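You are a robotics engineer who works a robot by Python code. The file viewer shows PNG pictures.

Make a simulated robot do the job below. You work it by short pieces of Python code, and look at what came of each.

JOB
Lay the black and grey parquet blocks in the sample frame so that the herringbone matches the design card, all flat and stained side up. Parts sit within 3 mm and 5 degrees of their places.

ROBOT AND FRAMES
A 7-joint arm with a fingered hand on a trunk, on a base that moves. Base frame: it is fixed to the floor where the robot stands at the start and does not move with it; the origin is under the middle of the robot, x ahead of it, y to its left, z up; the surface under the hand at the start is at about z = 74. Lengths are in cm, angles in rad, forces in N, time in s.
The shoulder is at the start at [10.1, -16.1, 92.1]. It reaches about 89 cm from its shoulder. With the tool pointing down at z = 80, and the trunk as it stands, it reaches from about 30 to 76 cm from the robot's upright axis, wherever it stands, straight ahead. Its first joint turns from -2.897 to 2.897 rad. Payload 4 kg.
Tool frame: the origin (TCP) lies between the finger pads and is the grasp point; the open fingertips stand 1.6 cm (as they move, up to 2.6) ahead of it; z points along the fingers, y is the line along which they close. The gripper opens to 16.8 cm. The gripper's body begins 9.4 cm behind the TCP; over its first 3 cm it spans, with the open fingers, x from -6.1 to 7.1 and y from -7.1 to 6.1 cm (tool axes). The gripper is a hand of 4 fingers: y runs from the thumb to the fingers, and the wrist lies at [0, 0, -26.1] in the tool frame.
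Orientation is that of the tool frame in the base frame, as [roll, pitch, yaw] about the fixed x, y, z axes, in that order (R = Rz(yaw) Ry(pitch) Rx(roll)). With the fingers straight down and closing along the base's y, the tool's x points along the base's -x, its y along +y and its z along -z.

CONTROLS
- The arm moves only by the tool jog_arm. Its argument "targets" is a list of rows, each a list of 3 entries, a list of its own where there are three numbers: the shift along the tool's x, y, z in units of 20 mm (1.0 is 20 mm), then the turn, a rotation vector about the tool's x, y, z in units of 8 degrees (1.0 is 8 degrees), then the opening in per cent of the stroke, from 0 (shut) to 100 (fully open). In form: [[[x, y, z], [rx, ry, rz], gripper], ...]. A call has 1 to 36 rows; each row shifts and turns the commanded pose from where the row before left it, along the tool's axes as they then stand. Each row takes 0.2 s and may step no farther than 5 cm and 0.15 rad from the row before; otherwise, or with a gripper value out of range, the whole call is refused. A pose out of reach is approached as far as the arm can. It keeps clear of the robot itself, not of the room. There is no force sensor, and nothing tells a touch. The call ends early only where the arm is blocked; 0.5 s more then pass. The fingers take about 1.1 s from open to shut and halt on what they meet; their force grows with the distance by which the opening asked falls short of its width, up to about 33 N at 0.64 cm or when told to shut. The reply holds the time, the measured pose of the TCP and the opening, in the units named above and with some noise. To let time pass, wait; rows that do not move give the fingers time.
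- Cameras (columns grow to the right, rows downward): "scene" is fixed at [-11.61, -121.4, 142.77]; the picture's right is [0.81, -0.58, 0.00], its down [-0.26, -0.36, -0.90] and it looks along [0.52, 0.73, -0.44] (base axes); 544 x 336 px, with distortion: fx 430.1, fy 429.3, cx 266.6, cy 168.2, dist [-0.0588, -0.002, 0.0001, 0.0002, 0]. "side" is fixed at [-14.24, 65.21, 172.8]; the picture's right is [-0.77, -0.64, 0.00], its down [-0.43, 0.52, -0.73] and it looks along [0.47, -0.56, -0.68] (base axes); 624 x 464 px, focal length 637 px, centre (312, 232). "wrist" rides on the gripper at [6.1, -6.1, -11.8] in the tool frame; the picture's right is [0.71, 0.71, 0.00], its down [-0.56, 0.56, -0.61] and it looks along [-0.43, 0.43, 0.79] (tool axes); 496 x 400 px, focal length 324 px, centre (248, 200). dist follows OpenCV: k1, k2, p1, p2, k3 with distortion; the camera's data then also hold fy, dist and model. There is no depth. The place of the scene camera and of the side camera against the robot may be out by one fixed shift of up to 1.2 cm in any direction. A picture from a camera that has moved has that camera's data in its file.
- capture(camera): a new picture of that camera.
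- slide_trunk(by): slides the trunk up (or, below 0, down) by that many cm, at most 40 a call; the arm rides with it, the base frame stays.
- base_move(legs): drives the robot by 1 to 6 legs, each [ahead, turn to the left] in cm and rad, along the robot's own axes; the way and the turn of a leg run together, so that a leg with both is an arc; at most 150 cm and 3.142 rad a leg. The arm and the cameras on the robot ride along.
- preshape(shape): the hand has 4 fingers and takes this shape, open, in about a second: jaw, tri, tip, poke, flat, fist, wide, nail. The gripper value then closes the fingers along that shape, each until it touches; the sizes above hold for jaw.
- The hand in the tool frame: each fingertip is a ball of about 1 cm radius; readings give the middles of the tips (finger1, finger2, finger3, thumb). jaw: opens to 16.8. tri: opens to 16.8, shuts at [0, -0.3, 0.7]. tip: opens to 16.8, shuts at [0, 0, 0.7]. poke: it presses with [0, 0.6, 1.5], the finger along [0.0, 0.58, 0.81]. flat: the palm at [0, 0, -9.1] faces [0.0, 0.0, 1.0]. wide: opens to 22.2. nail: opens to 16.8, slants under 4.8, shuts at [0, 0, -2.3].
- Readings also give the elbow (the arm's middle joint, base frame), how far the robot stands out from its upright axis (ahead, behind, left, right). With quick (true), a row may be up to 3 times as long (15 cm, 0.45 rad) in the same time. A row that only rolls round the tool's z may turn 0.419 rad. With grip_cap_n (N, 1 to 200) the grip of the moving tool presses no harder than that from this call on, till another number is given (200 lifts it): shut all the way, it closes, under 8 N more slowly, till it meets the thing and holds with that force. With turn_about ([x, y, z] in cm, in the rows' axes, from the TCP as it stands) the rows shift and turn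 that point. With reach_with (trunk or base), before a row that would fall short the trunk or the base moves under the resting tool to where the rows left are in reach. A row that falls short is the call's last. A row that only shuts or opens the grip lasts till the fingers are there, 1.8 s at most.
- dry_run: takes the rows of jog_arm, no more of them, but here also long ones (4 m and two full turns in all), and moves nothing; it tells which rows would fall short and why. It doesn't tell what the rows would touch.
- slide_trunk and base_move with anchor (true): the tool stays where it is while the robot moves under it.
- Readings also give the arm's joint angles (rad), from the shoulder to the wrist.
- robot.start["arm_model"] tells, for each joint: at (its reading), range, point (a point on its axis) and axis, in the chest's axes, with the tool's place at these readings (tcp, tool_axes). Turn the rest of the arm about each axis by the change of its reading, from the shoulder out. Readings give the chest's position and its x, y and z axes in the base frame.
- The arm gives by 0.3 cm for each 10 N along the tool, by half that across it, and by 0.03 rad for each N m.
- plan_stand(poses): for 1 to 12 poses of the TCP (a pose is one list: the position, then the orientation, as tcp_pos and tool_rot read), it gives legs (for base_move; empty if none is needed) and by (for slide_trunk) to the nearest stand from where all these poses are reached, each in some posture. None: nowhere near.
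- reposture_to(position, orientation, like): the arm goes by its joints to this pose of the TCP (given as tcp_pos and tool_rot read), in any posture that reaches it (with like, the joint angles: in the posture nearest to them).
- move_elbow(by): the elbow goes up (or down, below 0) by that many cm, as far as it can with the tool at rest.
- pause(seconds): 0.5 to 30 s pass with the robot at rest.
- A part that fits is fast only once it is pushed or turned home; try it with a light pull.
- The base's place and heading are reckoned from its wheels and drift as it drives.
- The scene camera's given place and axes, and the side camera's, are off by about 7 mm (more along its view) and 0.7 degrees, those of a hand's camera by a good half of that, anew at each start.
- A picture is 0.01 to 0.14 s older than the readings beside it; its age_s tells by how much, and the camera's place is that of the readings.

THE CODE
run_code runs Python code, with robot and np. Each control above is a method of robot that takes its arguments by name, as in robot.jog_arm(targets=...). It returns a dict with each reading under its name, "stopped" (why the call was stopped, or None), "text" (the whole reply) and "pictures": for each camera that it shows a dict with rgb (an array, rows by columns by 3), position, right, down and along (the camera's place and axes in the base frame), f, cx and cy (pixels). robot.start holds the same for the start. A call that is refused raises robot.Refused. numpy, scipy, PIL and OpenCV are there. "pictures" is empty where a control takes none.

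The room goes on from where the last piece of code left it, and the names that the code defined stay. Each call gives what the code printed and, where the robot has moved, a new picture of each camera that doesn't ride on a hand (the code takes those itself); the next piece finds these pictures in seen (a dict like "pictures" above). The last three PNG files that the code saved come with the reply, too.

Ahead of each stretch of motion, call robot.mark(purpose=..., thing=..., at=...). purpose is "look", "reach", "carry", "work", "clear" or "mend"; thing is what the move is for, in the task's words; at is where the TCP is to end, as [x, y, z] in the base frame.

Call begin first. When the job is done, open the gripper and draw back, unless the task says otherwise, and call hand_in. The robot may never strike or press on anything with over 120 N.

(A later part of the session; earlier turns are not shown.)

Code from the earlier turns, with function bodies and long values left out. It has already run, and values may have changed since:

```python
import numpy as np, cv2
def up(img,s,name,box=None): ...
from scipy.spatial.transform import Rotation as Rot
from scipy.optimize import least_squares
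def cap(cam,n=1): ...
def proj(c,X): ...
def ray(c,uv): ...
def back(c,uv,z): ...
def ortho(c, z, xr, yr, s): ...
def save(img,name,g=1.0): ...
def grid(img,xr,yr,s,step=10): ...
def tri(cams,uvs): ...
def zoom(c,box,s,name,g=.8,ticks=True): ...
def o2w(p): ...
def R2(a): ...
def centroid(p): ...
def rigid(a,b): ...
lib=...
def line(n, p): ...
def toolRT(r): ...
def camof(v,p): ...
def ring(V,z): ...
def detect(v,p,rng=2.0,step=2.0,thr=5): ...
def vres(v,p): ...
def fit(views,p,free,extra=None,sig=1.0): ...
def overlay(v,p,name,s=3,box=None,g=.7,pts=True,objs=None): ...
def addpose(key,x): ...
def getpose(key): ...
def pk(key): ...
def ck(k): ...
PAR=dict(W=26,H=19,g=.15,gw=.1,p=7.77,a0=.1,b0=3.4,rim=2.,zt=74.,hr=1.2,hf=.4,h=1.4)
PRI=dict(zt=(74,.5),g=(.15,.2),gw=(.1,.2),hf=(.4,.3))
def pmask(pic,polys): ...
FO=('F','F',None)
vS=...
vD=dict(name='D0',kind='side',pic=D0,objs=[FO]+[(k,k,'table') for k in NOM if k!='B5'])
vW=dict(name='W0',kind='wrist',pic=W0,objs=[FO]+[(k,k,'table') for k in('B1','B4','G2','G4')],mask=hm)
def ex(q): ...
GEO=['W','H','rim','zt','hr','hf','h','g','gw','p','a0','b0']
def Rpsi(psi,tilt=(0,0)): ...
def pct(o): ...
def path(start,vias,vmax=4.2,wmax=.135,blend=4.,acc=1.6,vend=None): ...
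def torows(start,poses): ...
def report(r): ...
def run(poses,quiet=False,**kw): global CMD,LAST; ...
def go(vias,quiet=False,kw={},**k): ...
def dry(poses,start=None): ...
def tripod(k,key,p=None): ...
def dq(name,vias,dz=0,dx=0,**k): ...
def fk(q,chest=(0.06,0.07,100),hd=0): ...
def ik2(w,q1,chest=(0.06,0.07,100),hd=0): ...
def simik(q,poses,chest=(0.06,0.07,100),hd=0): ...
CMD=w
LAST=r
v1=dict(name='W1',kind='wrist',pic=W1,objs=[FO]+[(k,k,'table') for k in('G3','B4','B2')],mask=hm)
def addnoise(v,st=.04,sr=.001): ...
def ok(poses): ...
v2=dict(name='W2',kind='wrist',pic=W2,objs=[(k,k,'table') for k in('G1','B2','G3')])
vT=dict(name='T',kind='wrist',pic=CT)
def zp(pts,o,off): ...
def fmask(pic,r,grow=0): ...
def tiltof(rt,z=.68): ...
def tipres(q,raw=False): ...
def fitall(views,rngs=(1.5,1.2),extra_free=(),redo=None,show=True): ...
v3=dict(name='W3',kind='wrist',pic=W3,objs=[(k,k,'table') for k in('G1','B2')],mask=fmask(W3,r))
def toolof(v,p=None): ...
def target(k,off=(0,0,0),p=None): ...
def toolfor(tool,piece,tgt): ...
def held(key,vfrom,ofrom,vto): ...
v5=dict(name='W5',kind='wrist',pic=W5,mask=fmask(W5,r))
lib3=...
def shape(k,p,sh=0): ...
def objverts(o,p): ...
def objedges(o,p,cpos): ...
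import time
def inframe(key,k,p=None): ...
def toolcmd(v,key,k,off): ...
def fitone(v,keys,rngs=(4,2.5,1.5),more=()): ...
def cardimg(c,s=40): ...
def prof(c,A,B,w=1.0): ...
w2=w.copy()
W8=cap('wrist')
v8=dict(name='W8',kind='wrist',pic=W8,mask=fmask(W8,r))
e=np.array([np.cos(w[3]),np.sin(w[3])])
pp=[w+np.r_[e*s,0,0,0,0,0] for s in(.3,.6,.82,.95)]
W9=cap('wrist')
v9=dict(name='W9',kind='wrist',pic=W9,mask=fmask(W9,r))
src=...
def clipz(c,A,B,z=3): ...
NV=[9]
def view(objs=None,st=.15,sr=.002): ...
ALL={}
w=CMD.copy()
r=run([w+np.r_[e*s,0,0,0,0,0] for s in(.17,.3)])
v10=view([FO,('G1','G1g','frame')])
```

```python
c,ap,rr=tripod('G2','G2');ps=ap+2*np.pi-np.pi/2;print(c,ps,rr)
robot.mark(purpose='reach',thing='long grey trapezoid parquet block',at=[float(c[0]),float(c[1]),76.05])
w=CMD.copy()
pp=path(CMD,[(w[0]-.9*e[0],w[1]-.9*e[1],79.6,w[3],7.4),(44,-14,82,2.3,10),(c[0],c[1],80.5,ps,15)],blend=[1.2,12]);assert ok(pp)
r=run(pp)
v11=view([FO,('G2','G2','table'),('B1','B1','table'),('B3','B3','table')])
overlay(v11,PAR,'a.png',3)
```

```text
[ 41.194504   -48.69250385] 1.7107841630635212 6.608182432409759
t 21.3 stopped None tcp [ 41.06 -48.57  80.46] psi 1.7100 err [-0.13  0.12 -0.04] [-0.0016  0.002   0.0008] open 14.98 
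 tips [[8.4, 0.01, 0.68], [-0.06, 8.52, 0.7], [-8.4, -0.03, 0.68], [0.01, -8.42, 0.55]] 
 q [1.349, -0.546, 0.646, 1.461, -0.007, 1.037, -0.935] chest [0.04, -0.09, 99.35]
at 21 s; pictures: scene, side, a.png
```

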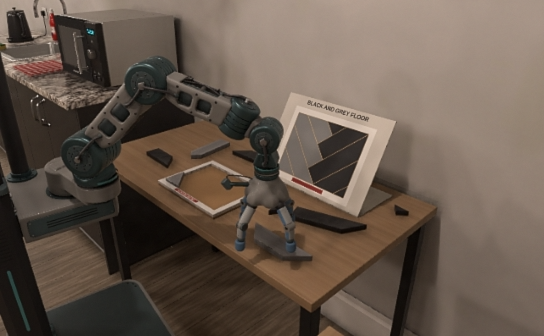

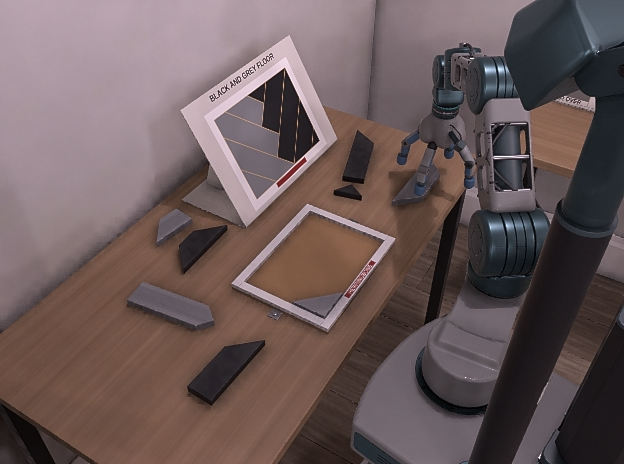

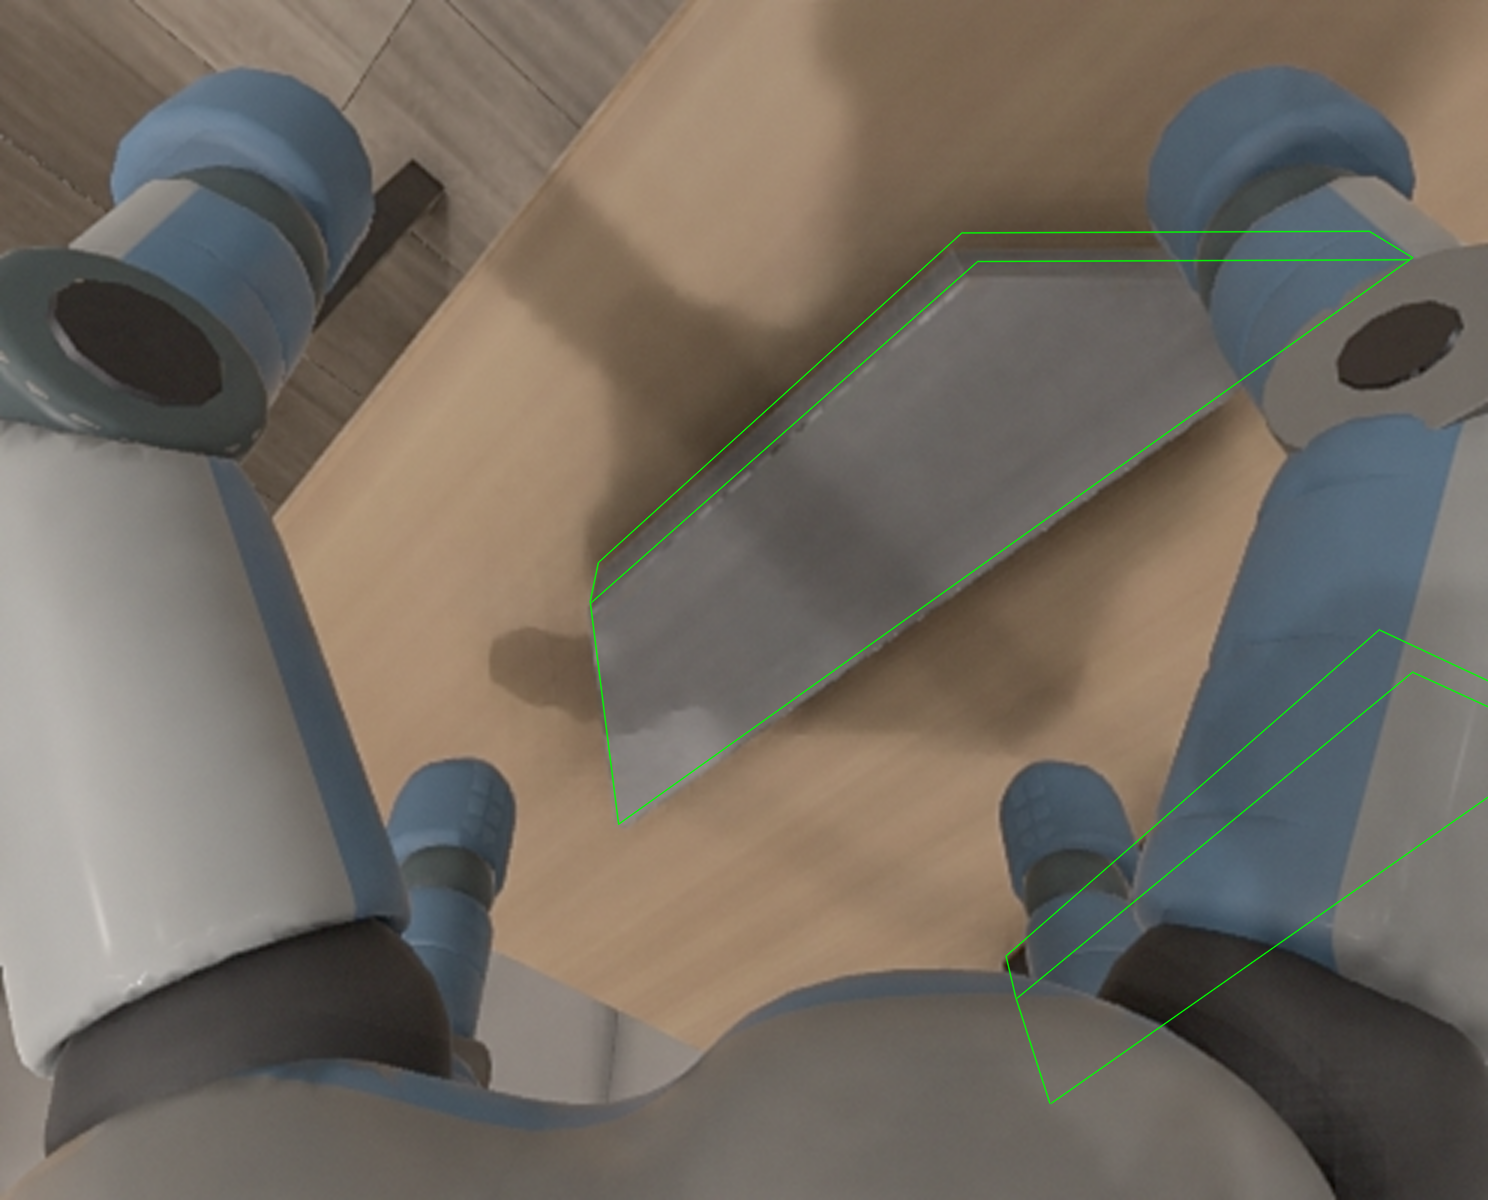

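```python
def fit(views,p,free,extra=None,sig=1.0):
    free=[k for k in dict.fromkeys(free) if k in p];x0=np.array([p[k] for k in free])
    pri=[(i,)+PRI[k] for i,k in enumerate(free) if k in PRI];pi=np.array([a[0] for a in pri],int);pm=np.array([a[1] for a in pri]);ps=np.array([a[2] for a in pri])
    def vr(v,q):
        r=vres(v,q)*v['det'][:,5];s=.35
        return np.sign(r)*s*np.sqrt(np.log1p((r/s)**2))/sig*v.get('w',1)
    def dep(v,k):
        if k in GEO:return True
        if k.startswith('d_'):return any(o[0]==k.split('_')[1] for o in v['objs'])
        b=k.rsplit('_',1)[0]
        return b==v['kind'] or b==v['name'] or b==v.get('base') or any(o[1]==b for o in v['objs'])
    def blocks(x):
        q=dict(p);q.update(zip(free,x));return q,[vr(v,q) for v in views]+[(x[pi]-pm)/ps]+([extra(q)] if extra else [])
    def f(x):return np.concatenate(blocks(x)[1])
    sc=np.array([.01 if ('_r' in k or k.endswith('_a')) else .3 for k in free])
    def jac(x):
        q,B=blocks(x);of=np.r_[0,np.cumsum([len(b) for b in B])];J=np.zeros((of[-1],len(x)))
        for j,k in enumerate(free):
            h=sc[j]*1e-4;q[k]=x[j]+h
            for i,v in enumerate(views):
                if dep(v,k):J[of[i]:of[i+1],j]=(vr(v,q)-B[i])/h
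            if extra:J[of[-2]:,j]=(extra(q)-B[-1])/h
            q[k]=x[j]
        J[of[len(views)]+np.arange(len(pi)),pi]=1/ps
        return J
    s=least_squares(f,x0,jac,x_scale=sc,max_nfev=15)
    p.update(zip(free,map(float,s.x)))
    sd=np.sqrt(np.abs(np.diag(np.linalg.inv(s.jac.T@s.jac+1e-6*np.eye(len(free))))))
    return dict(zip(free,sd))
v11['objs']=[('G2','G2','table')];addnoise(v11,.4,.003)
fitone(v11,[],(7,4,2,1.5));addnoise(v11,.08,.0015);addnoise(v10,.1,.0015);addnoise(v8,.08,.0015)
v8['objs']=[FO];v8['sep']=4.5;v8['objs']=[FO,('G1','G1f','frame')];addpose('G1f',target('G1',np.array([.28,.22,0])))
VIEWS=[vS,vD,vW,v1,v2,v3,v5,v8,v10,v11]
t0=time.time();sd=fitall(VIEWS,(1.5,1.2));print(time.time()-t0)
print(inframe('G1g','G1'),inframe('G1f','G1'),inframe('G1c','G1'))
for v in (v10,v11):print(toolof(v)[1]-v['cmd'][:3])
overlay(v11,PAR,'a.png',5,(180,60,440,290))
```

```text
W11 n 390 res 0.33 tool [ 41.034 -48.429  80.47 ] -cmd [-0.161  0.264 -0.03 ] [-0.0002  0.0032  0.0008]
[('S0', 673, 0.09), ('D0', 1256, 0.09), ('W0', 866, 0.1), ('W1', 577, 0.09), ('W2', 355, 0.22), ('W3', 155, 0.15), ('W5', 209, 0.21), ('W8', 202, 0.25), ('W10', 292, 0.16), ('W11', 382, 0.21)]
W=26.391(0.043) H=19.444(0.044) rim=1.809(0.010) zt=73.995(0.125) hr=1.601(0.040) hf=0.731(0.044) h=1.564(0.026) g=0.057(0.031) gw=0.028(0.039) p=7.796(0.045) a0=0.285(0.043) b0=3.585(0.053) ch=0.045(0.020) ta=1.210(0.039) tb=1.215(0.030) tc=1.153(0.177) tn=0.205(0.053) ts=0.037(0.150) wrist_t0=-0.094(0.033) wrist_t1=-0.336(0.056) wrist_t2=-0.812(0.102) wrist_r0=0.004(0.001) wrist_r1=-0.009(0.002) wrist_r2=-0.001(0.001) F_x=46.388(0.072) F_y=-10.560(0.046) F_a=-1.418(0.001)
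{'W0': [0.01, -0.03, 0.068, 0.0, -0.001, -0.0], 'W1': [-0.016, -0.013, -0.06, -0.0, 0.001, 0.0], 'W2': [0.003, 0.009, -0.025, -0.0, -0.0, -0.0], 'W3': [0.005, -0.179, 0.138, -0.0, -0.0, 0.0], 'W5': [0.027, 0.03, -0.011, 0.0, 0.0, -0.0], 'W8': [0.018, 0.027, 0.041, 0.0, -0.001, 0.0], 'W10': [0.035, 0.007, 0.055, 0.0, -0.0, 0.0], 'W11': [-0.06, 0.051, -0.075, 0.0, 0.001, 0.0]}
27.304378271102905
[ 0.05822722 -0.00277807 -0.00431549] [0.27472827 0.16573523 0.01029645] [ 0.12993314  0.10736891 -0.01283252]
[ 0.10927281 -0.08615354  0.03479823]
[-0.10264716  0.1333015   0.00281118]
at 21 s; pictures: a.png
```

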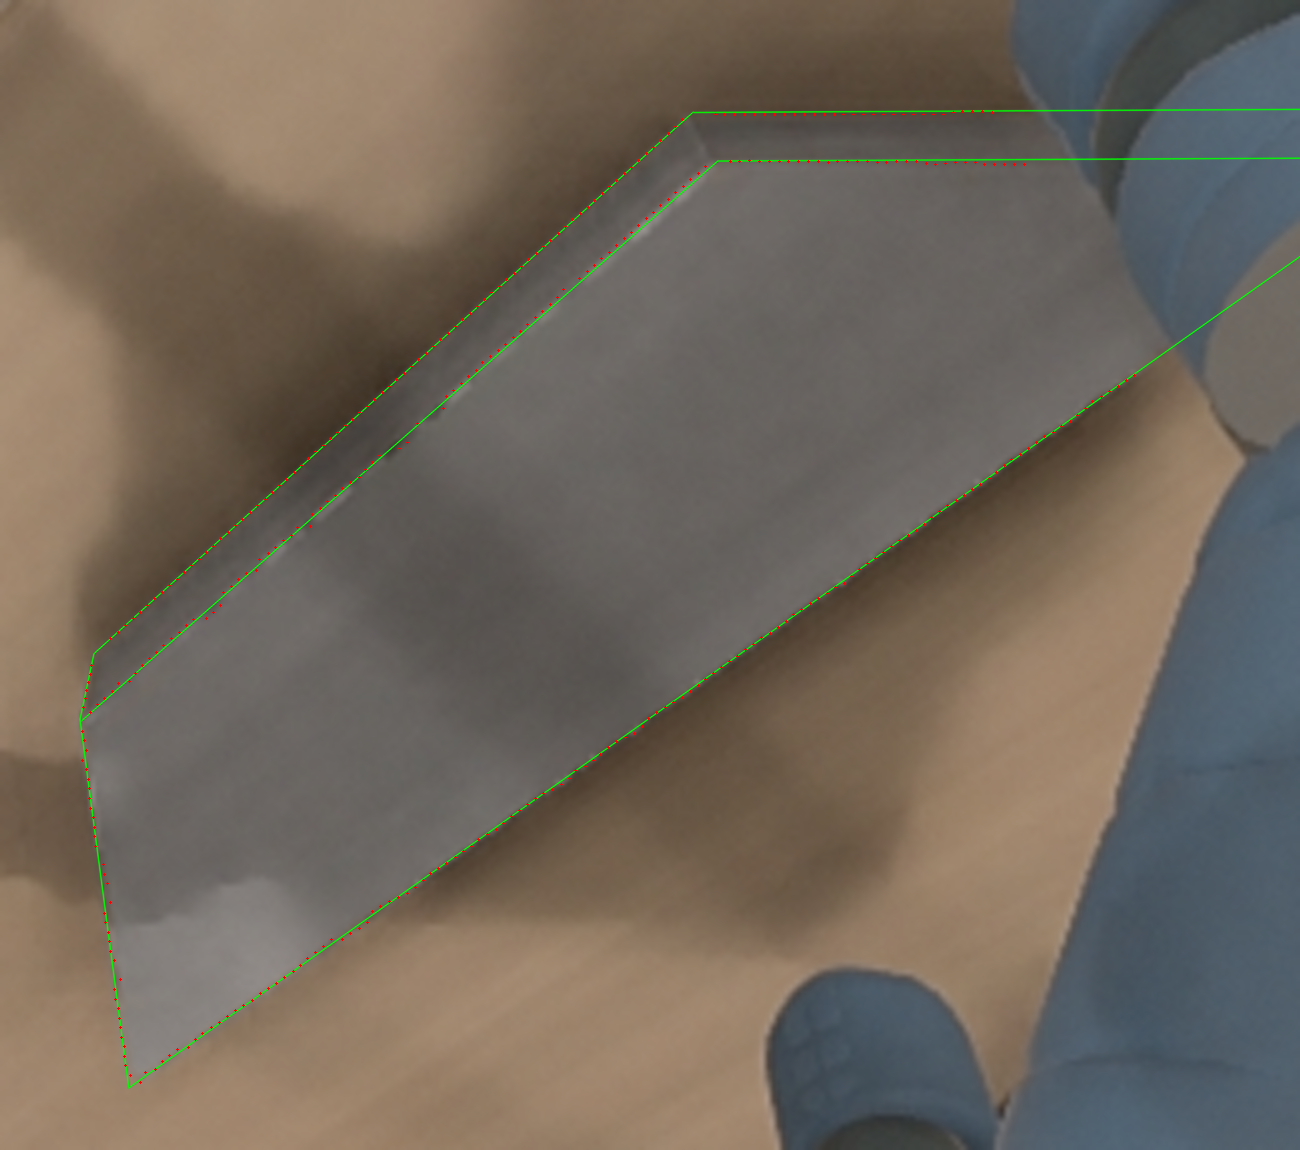

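```python
def cmdfor(v,xy,psi=None):
    """commanded xy that puts the true TCP at xy, by the offset seen in view v"""
    return np.array(xy)-(toolof(v)[1]-v['cmd'][:3])[:2]
c,ap,rr=tripod('G2','G2');ps=ap+2*np.pi-np.pi/2;c=cmdfor(v11,c);zg=76.1;print(c,ps,rr)
pp=path(CMD,[(c[0],c[1],78.4,ps,13.2),(c[0],c[1],zg,ps,12.6)],blend=1,vmax=2.5,vend=.7)
pp=np.vstack([pp,[[c[0],c[1],zg,ps,10.8,0,0]]])
r=run(pp,grip_cap_n=7)
addpose('G2b',getpose('G2'))
v12=view([('G2','G2b','table')],.08,.0015);fitone(v12,['G2b'],(6,4,2,1.5));print(getpose('G2'))
def intool(v,key):
    R,t=toolof(v);o=[o for o in v['objs'] if o[1]==key][0];X=(objverts(o,PAR)-t)@R;n=len(X)//4;return X[n:2*n]
print(intool(v12,'G2b').round(2))
overlay(v12,PAR,'a.png',3)
```

```text
[ 41.34858174 -48.95656937] 1.7128745993845413 6.619647374992921
t 23.8 stopped None tcp [ 41.47 -48.8   76.1 ] psi 1.7100 err [0.12 0.16 0.  ] [-0.0016 -0.      0.0029] open 10.83 
 tips [[6.44, 0.0, 0.65], [-0.02, 6.28, 0.75], [-6.36, 0.01, 0.77], [0.03, -6.34, 0.71]] 
 q [1.333, -0.527, 0.747, 1.48, -0.003, 0.915, -0.942] chest [0.0, -0.03, 99.97]
W12 n 315 res 0.21 tool [ 41.415 -48.848  76.091] -cmd [ 0.067  0.108 -0.009] [-0.0006  0.0027  0.0038]
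  G2b pose [ 44.465 -48.352  -0.646] inframe [44.356 -3.867  0.772] z,rx,ry [0, 0, 0] sd [0.089, 0.103, 0.003]
[ 44.32325687 -48.36404358  -0.64331989]
[[ -5.33   0.15   2.08]
 [-10.78   5.61   2.07]
 [ 10.88   5.58   2.13]
 [  5.41   0.13   2.11]]
at 24 s; pictures: scene, side, a.png
```

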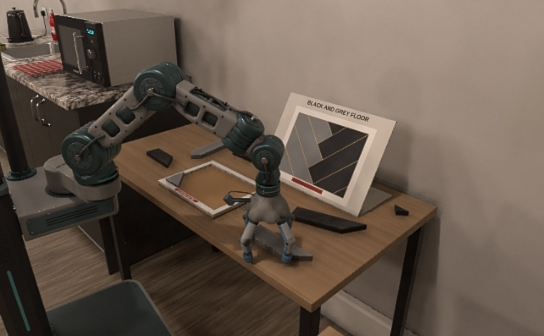

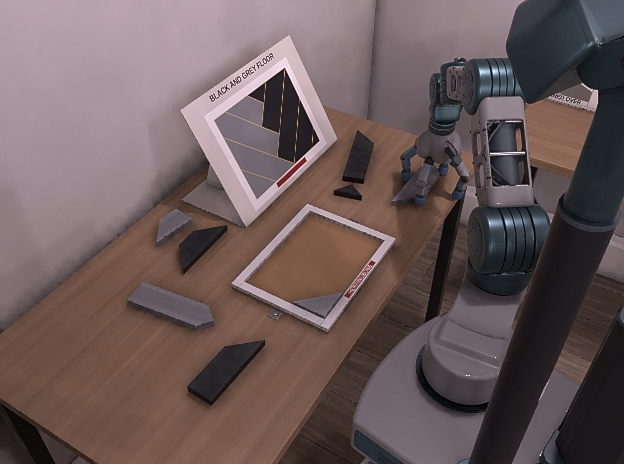

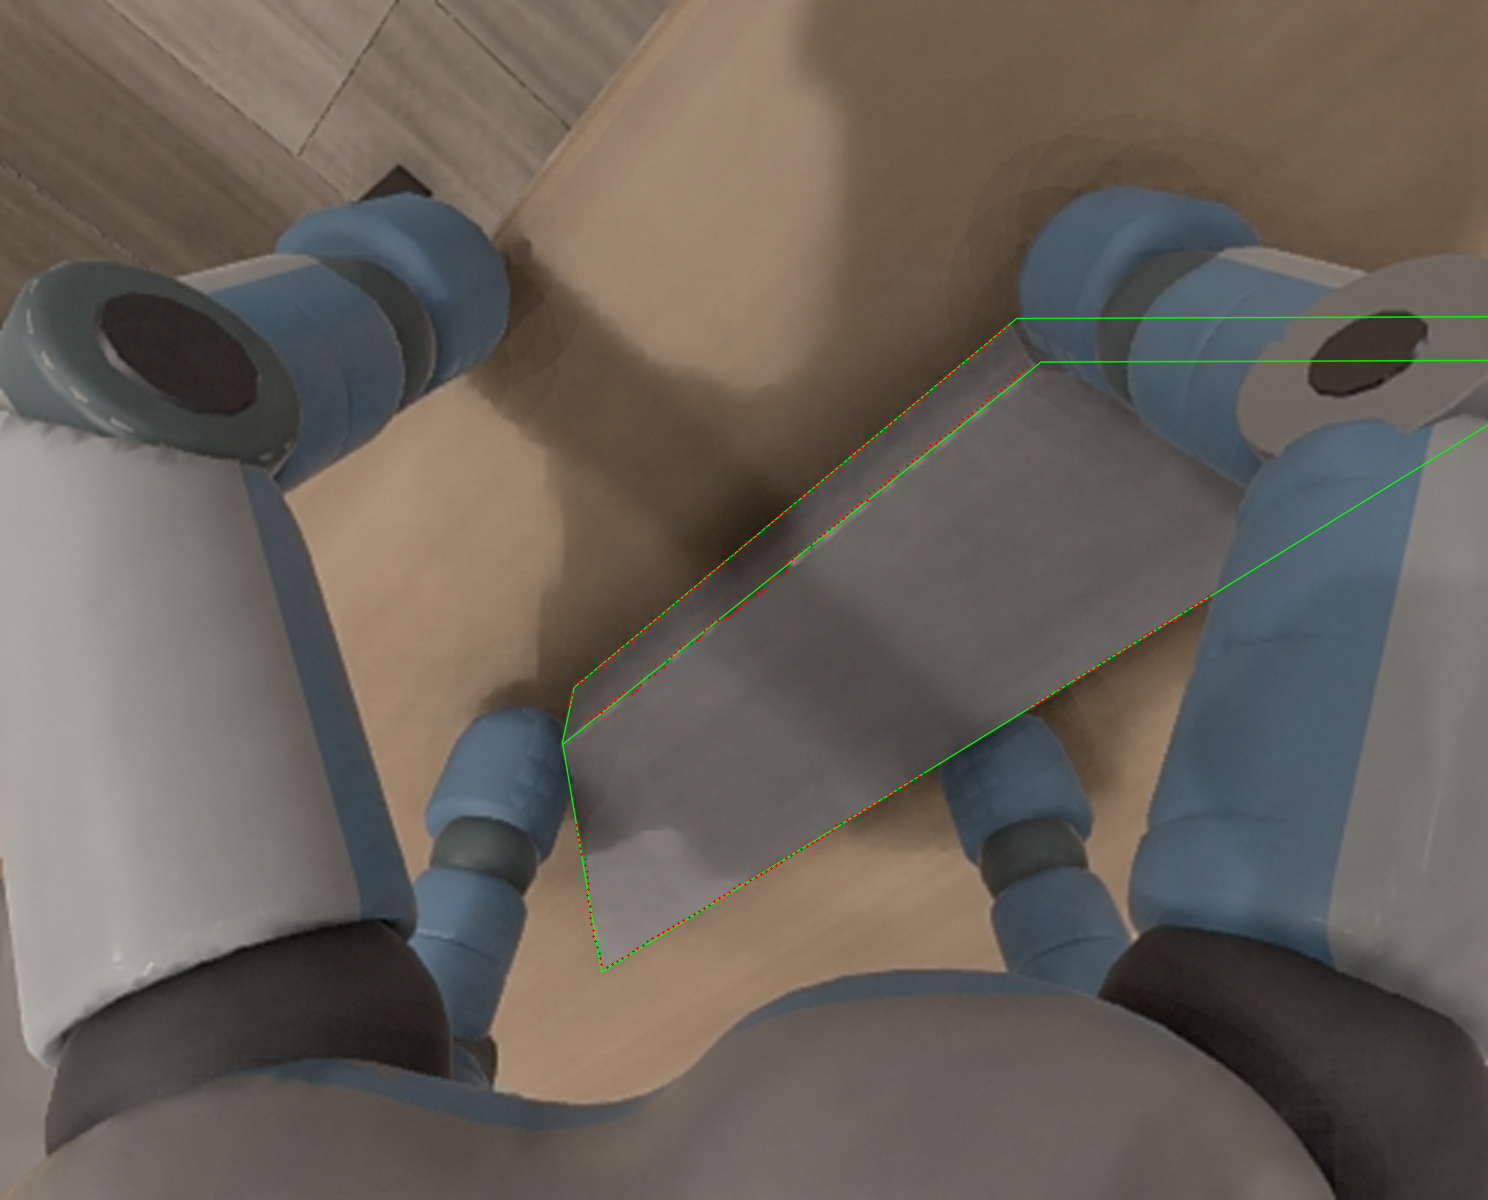

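```python
w=CMD.copy();w[4]=10.2
r=run([w])
addpose('G2c',getpose('G2b'))
v13=view([('G2','G2c','table')],.08,.0015);fitone(v13,['G2c'],(4,2,1.5));print(intool(v13,'G2c').round(2))
print(intool(v10,'G1g').round(2))
save(np.vstack([zoom(v_['pic'],(120,50,440,340),3,None,.7) for v_ in(v12,v13)]),'a.png')
```

```text
t 24.7 stopped None tcp [ 41.48 -48.8   76.1 ] psi 1.7100 err [0.13 0.16 0.  ] [-0.0016 -0.      0.0029] open 10.44 
 tips [[6.29, -0.01, 0.69], [-0.02, 6.28, 0.75], [-6.25, 0.0, 0.68], [0.01, -6.0, 0.7]] 
 q [1.333, -0.527, 0.747, 1.48, -0.003, 0.915, -0.942] chest [0.0, -0.03, 99.97]
W13 n 310 res 0.19 tool [ 41.428 -48.839  76.096] -cmd [ 0.079  0.117 -0.004] [-0.0008  0.0026  0.0039]
  G2c pose [ 44.471 -48.344  -0.646] inframe [44.349 -3.86   0.772] z,rx,ry [0, 0, 0] sd [0.088, 0.101, 0.003]
[[ -5.33   0.14   2.09]
 [-10.78   5.6    2.08]
 [ 10.88   5.57   2.13]
 [  5.41   0.12   2.12]]
[[ 1.15  0.15  2.77]
 [-4.02 -5.3   2.79]
 [-4.3   5.33  2.79]]
at 25 s; pictures: scene, side, a.png
```

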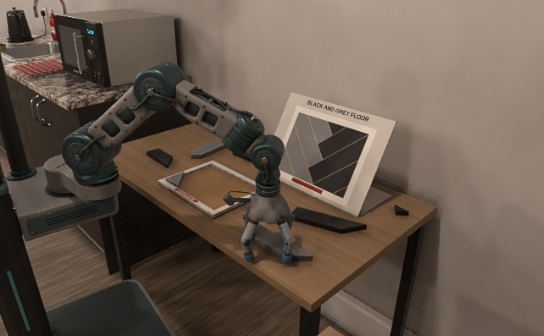

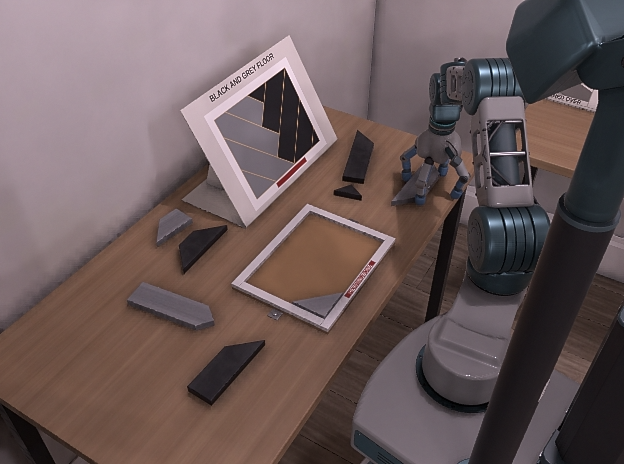

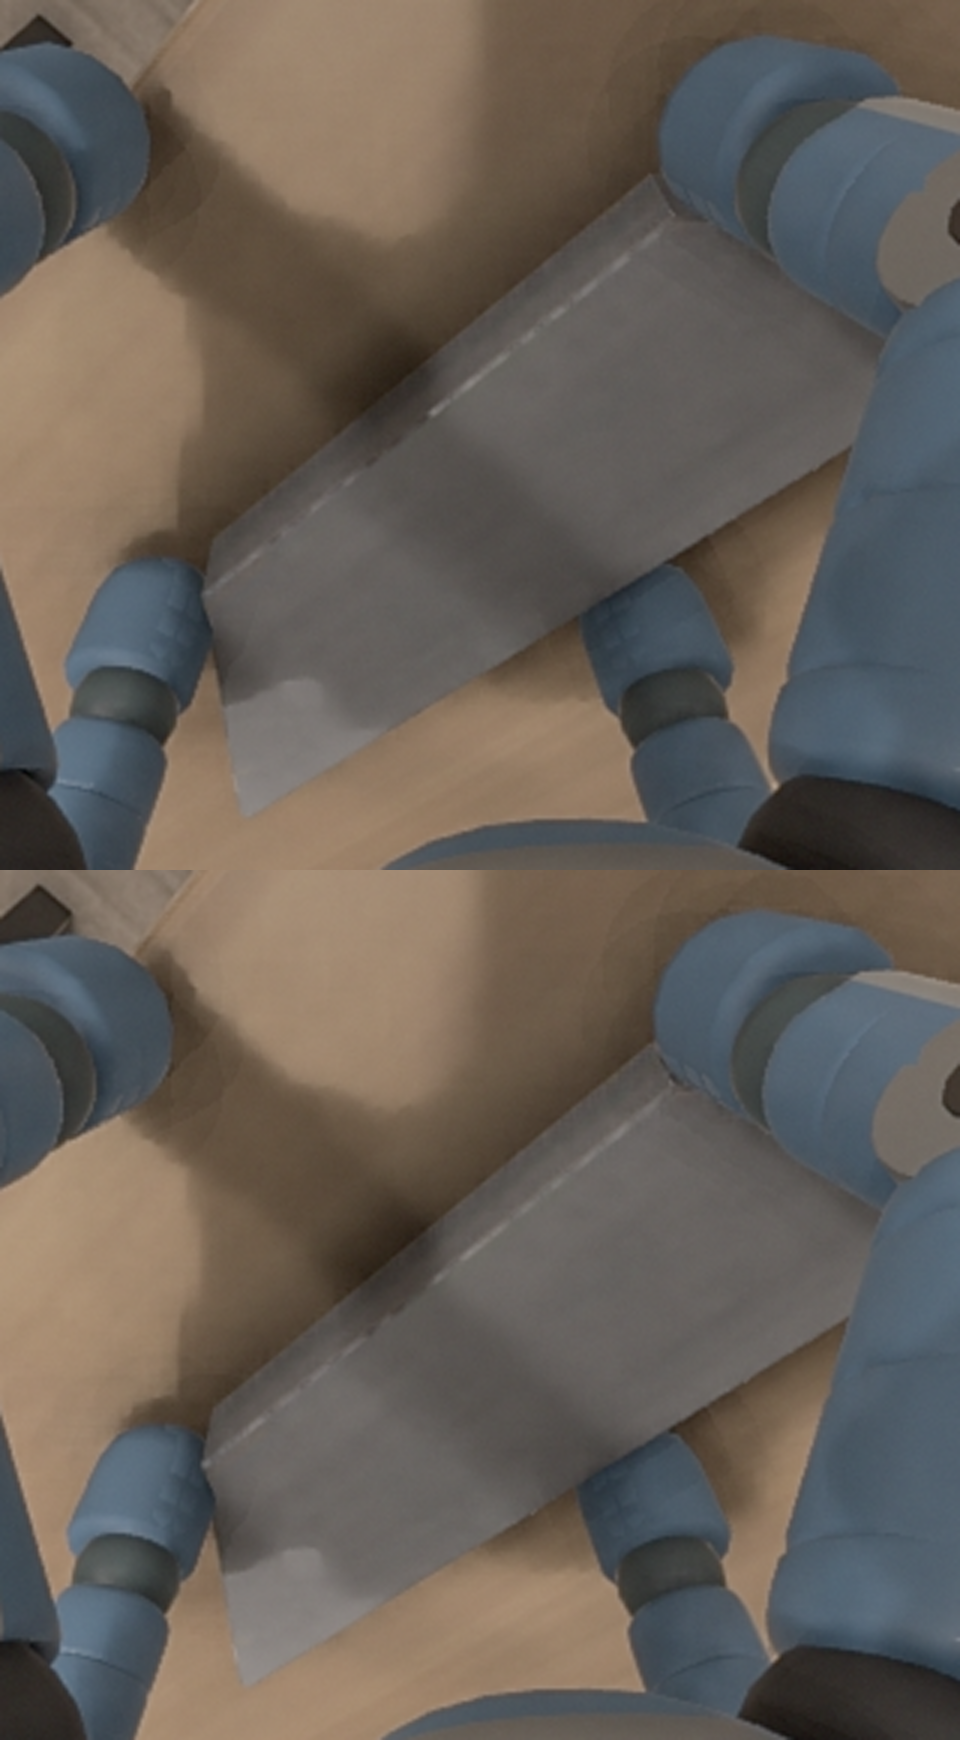

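```python
R,t=toolof(v13);tl=toolfor((t[0],t[1],CMD[3]),getpose('G2c'),target('G2',np.array([.25,.25,0])));print(tl)
robot.mark(purpose='carry',thing='long grey trapezoid parquet block',at=[float(tl[0]),float(tl[1]),77.4])
x,y,_,ps,op=CMD[:5]
r=go([(x,y,77.6,ps,op)],vmax=1.0,acc=.8,vend=2,quiet=True)
vv=view([]);vv['objs']=[held('G2d',v13,v13['objs'][0],vv)];fitone(vv,['G2d'],(3,2,1.5));X=intool(vv,'G2d');print(X.round(2))
assert np.abs(X-intool(v13,'G2c')).max()<.35 and len(vv['det'])>200
pp=path(CMD,[(x,y+1,79.8,ps,op),(tl[0]+.5,tl[1]-3,79.6,tl[2],op),(tl[0],tl[1],78.8,tl[2],op)],blend=2.5,vmax=3.8);assert ok(pp)
r=run(pp)
v15=view();v15['objs']=[FO,held('G2e',v13,v13['objs'][0],v15),('G1','G1g','frame')]
fitone(v15,['G2e'],(4,2.5,1.5));print(intool(v15,'G2e').round(2))
overlay(v15,PAR,'a.png',3)
```

```text
[39.27924445 -2.36681578  0.94098137]
W14 n 308 res 0.12 tool [ 41.522 -48.993  77.558] -cmd [ 0.174 -0.036 -0.042] [-0.0001  0.0023  0.0036]
  G2d pose [ 44.566 -48.523  -0.646] inframe [44.54  -3.793  0.771] z,rx,ry [1.476, -0.006, -0.004] sd [0.156, 0.168, 0.004]
[[ -5.35   0.14   2.05]
 [-10.81   5.6    1.99]
 [ 10.84   5.58   2.17]
 [  5.38   0.13   2.14]]
t 29.3 stopped None tcp [39.39 -2.33 78.89] psi 0.9400 err [0.11 0.04 0.09] [ 0.0016 -0.001   0.001 ] open 10.34 
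 tips [[6.12, -0.05, 0.67], [0.02, 6.24, 0.74], [-6.28, 0.04, 0.73], [0.01, -6.0, 0.7]] 
 q [0.958, -1.398, 0.11, 2.391, -0.002, 0.642, 1.07] chest [0.0, -0.02, 100.02]
W15 n 360 res 0.12 tool [39.413 -2.562 78.772] -cmd [ 0.133 -0.196 -0.028] [ 0.0034 -0.0025 -0.0021]
  G2e pose [60.168 20.956 -1.411] inframe [-2.1745e+01  2.2227e+01  6.0000e-03] z,rx,ry [2.622, -0.002, 0.006] sd [1000.0, 1000.0, 1000.0]
[[2.583e+01 5.000e-02 2.050e+00]
 [2.039e+01 5.520e+00 2.030e+00]
 [4.204e+01 5.480e+00 2.100e+00]
 [3.657e+01 3.000e-02 2.080e+00]]
at 29 s; pictures: scene, side, a.png
```

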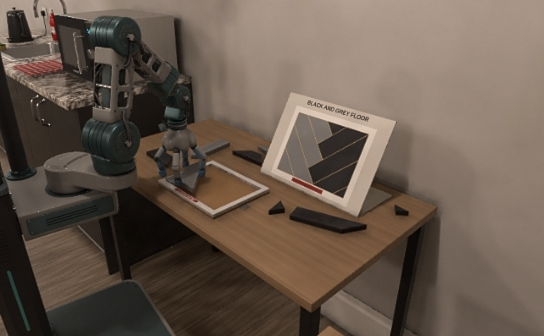

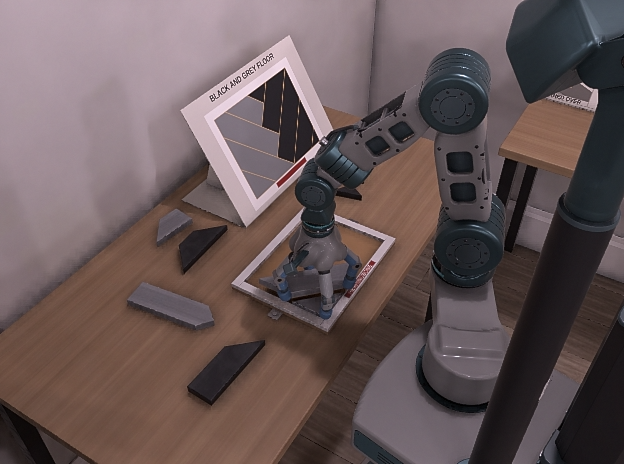

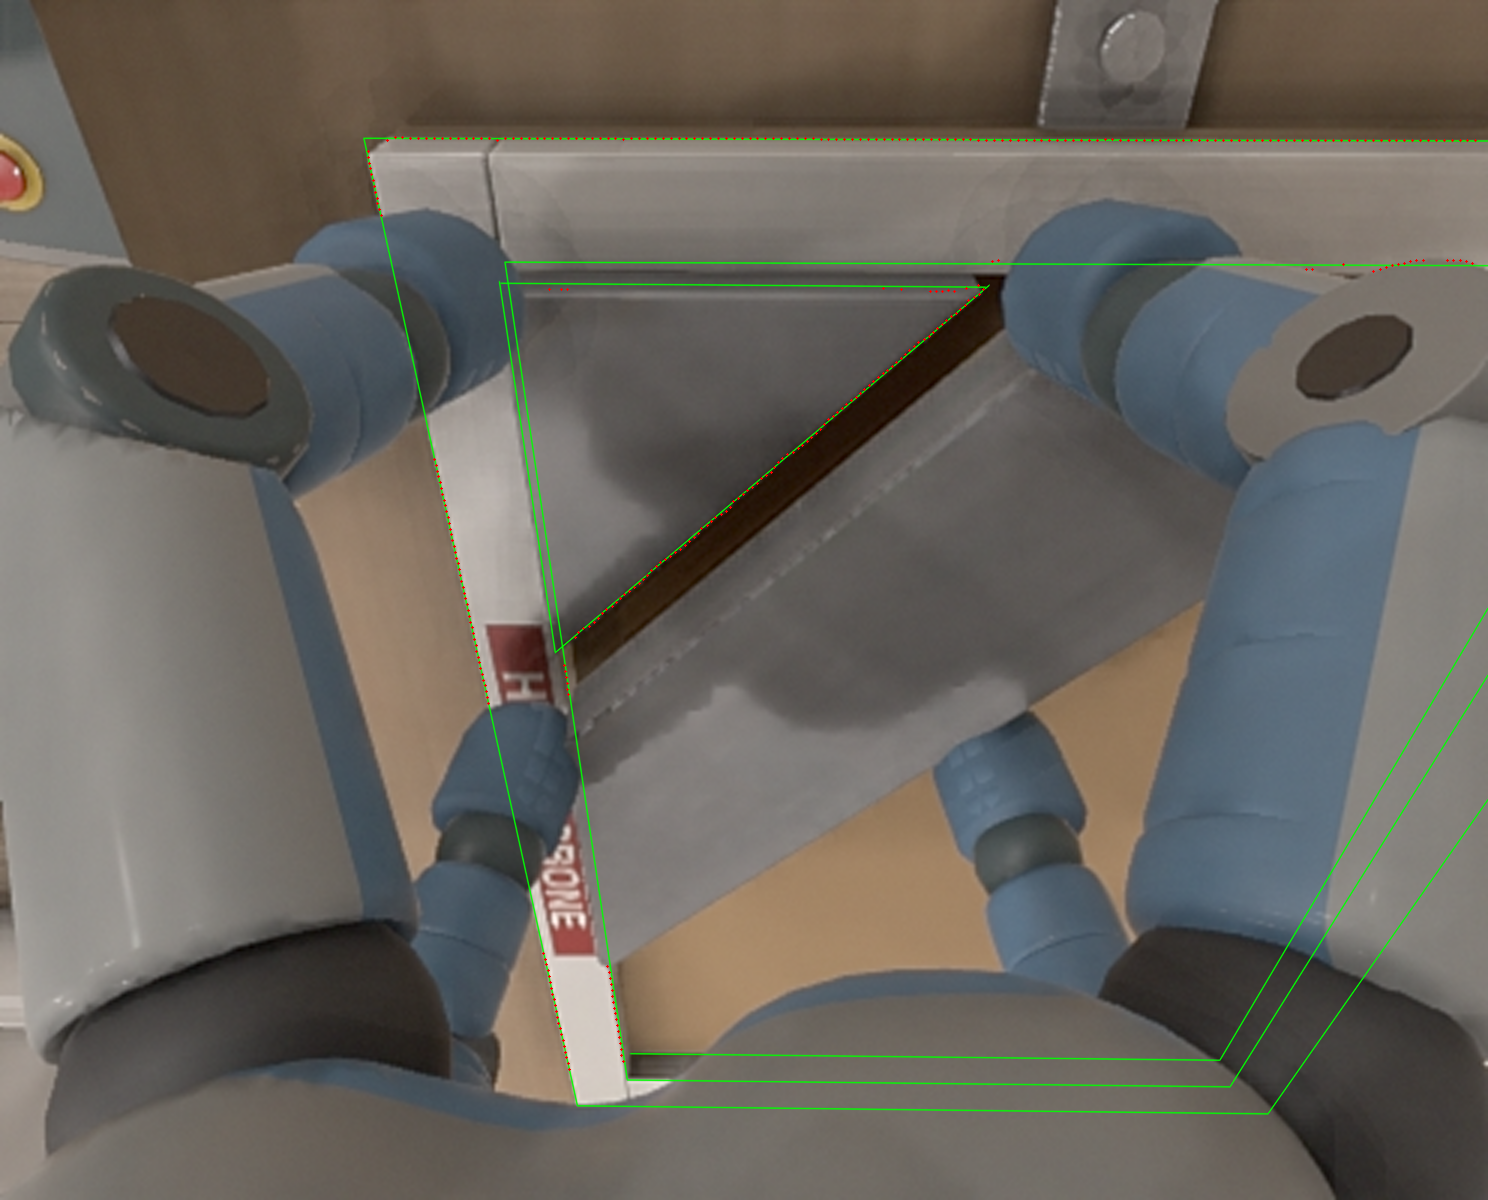

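```python
exec(lib3.replace("facing(4+i,4+j)>.25","facing(4+i,4+j)>.12"))
def fmask(pic,r,grow=0):
    c=camof(vT,PAR);m=np.zeros(pic['rgb'].shape[:2],np.uint8)
    sph=Rot.random(60,random_state=1).apply([0,0,1]);sph=np.vstack([sph,-sph])
    for T,e in zip(r['fingertips'],([1,0,0],[0,1,0],[-1,0,0],[0,-1,0])):
        T=np.array(T);e=np.array(e,float);rt=T@e;ph,K=tiltof(rt,T[2]);B=np.array([3.6,-11.3])
        K3=K[0]*e+[0,0,K[1]];B3=B[0]*e+[0,0,B[1]];T=T+.2*e
        for (X,ra),(Y,rb) in(((T,1.25),(T*.7+K3*.3,1.3)),((T*.6+K3*.4,1.1),(K3,1.35)),((K3,1.62),(B3*.7+K3*.3,1.65))):
            Pp=np.vstack([X+sph*(ra+grow),Y+sph*(rb+grow)]);Pp=Pp[(Pp-c['position'])@c['along']>.5]
            cv2.fillConvexPoly(m,cv2.convexHull(np.clip(proj(c,Pp),-3000,3000).astype(np.int32)),1)
    cv2.fillPoly(m,[np.array([(0,400),(0,340),(130,305),(155,350),(200,362),(255,328),(310,318),(365,325),(385,305),(496,345),(496,400)])],1)
    return cv2.dilate(m,np.ones((5,5),np.uint8))
def relpose(v,o,p):
    R,t=toolof(v,p);k,key,lev=o
    c=np.array([p[key+'_x'],p[key+'_y'],p['zt']+(p['hf'] if lev=='frame' else 0)+p.get(key+'_z',0)+p['h']/2])
    M=Rot.from_rotvec([p.get(key+'_rx',0),p.get(key+'_ry',0),0]).as_matrix()@Rot.from_euler('z',p[key+'_a']).as_matrix()
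    return R.T@(c-t),R.T@M
def held(key,vfrom,ofrom,vto,sg=(.15,.15,.05,.02,.02,.03)):
    c0,M0=relpose(vfrom,ofrom,PAR);R,t=toolof(vto);c=R@c0+t;M=R@M0
    a=np.arctan2(M[1,0],M[0,0]);rv=Rot.from_matrix(M@Rot.from_euler('z',-a).as_matrix()).as_rotvec()
    addpose(key,(c[0],c[1],a));PAR[key+'_z']=float(c[2]-PAR['h']/2-PAR['zt']);PAR[key+'_rx'],PAR[key+'_ry']=float(rv[0]),float(rv[1])
    for s in('_z','_rx','_ry'):PRI.pop(key+s,None)
    o=(ofrom[0],key,'air');vto['hold']=(o,c0,M0,np.array(sg));return o
def holdres(v,q):
    o,c0,M0,sg=v['hold'];c,M=relpose(v,o,q);return np.r_[c-c0,Rot.from_matrix(M@M0.T).as_rotvec()]/sg
def fitone(v,keys,rngs=(4,2.5,1.5),more=(),ps=(.3,.3,.05)):
    free=ck(v['name'])+sum([pk(k)+[k+'_z',k+'_rx',k+'_ry'] for k in keys],[])+list(more)
    hk=v['hold'][0][1] if 'hold' in v else None
    p0={k:getpose(k) for k in keys if k!=hk}
    def ex(q):return np.concatenate([np.zeros(1)]+([holdres(v,q)] if hk in keys else [])+[(np.array([q[j] for j in pk(k)])-p0[k])/ps for k in p0])
    for rng in rngs:
        detect(v,PAR,rng);sd=fit([v],PAR,free,ex)
    R,t=toolof(v);cm=v.get('cmd',CMD);print(v['name'],'n',len(v['det']),'res',np.median(np.abs(vres(v,PAR))).round(2),'tool',t.round(3),'-cmd',(t-cm[:3]).round(3),Rot.from_matrix(Rpsi(cm[3],cm[5:7]).T@R).as_rotvec().round(4))
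    for o in v['objs']:
        if o[1] in keys:
            k=o[1];print(' ',k,'pose',getpose(k).round(3),'inframe',inframe(k,o[0]).round(3),'z,rx,ry',[round(PAR.get(k+s,0),3) for s in('_z','_rx','_ry')],'sd',[round(float(sd[j]),3) for j in pk(k)])
            if k==hk:print('   slip',(holdres(v,PAR)*v['hold'][3]).round(3))
    return sd
np.set_printoptions(suppress=True,linewidth=160)
def reset(v):
    for k in ck(v['name']):PAR[k]=0.
reset(v15);v15['mask']=fmask(v15['pic'],v15['rd']);v15['objs']=[FO,held('G2e',v13,v13['objs'][0],v15),('G1','G1g','frame')]
overlay(v15,PAR,'b.png',3,pts=False)
fitone(v15,['G2e'],(2.5,2,1.5));print(intool(v15,'G2e').round(2))
overlay(v15,PAR,'a.png',3)
```

```text
W15 n 760 res 0.16 tool [39.413 -2.558 78.778] -cmd [ 0.134 -0.191 -0.022] [ 0.0037 -0.0023 -0.002 ]
  G2e pose [41.915 -4.349 -1.414] inframe [0.479 0.326 0.003] z,rx,ry [2.67, -0.008, 0.005] sd [0.038, 0.064, 0.004]
   slip [-0.045  0.001 -0.002 -0.006 -0.004  0.003]
[[ -5.37   0.13   2.08]
 [-10.83   5.58   2.02]
 [ 10.82   5.61   2.16]
 [  5.37   0.14   2.15]]
at 29 s; pictures: b.png, a.png
```

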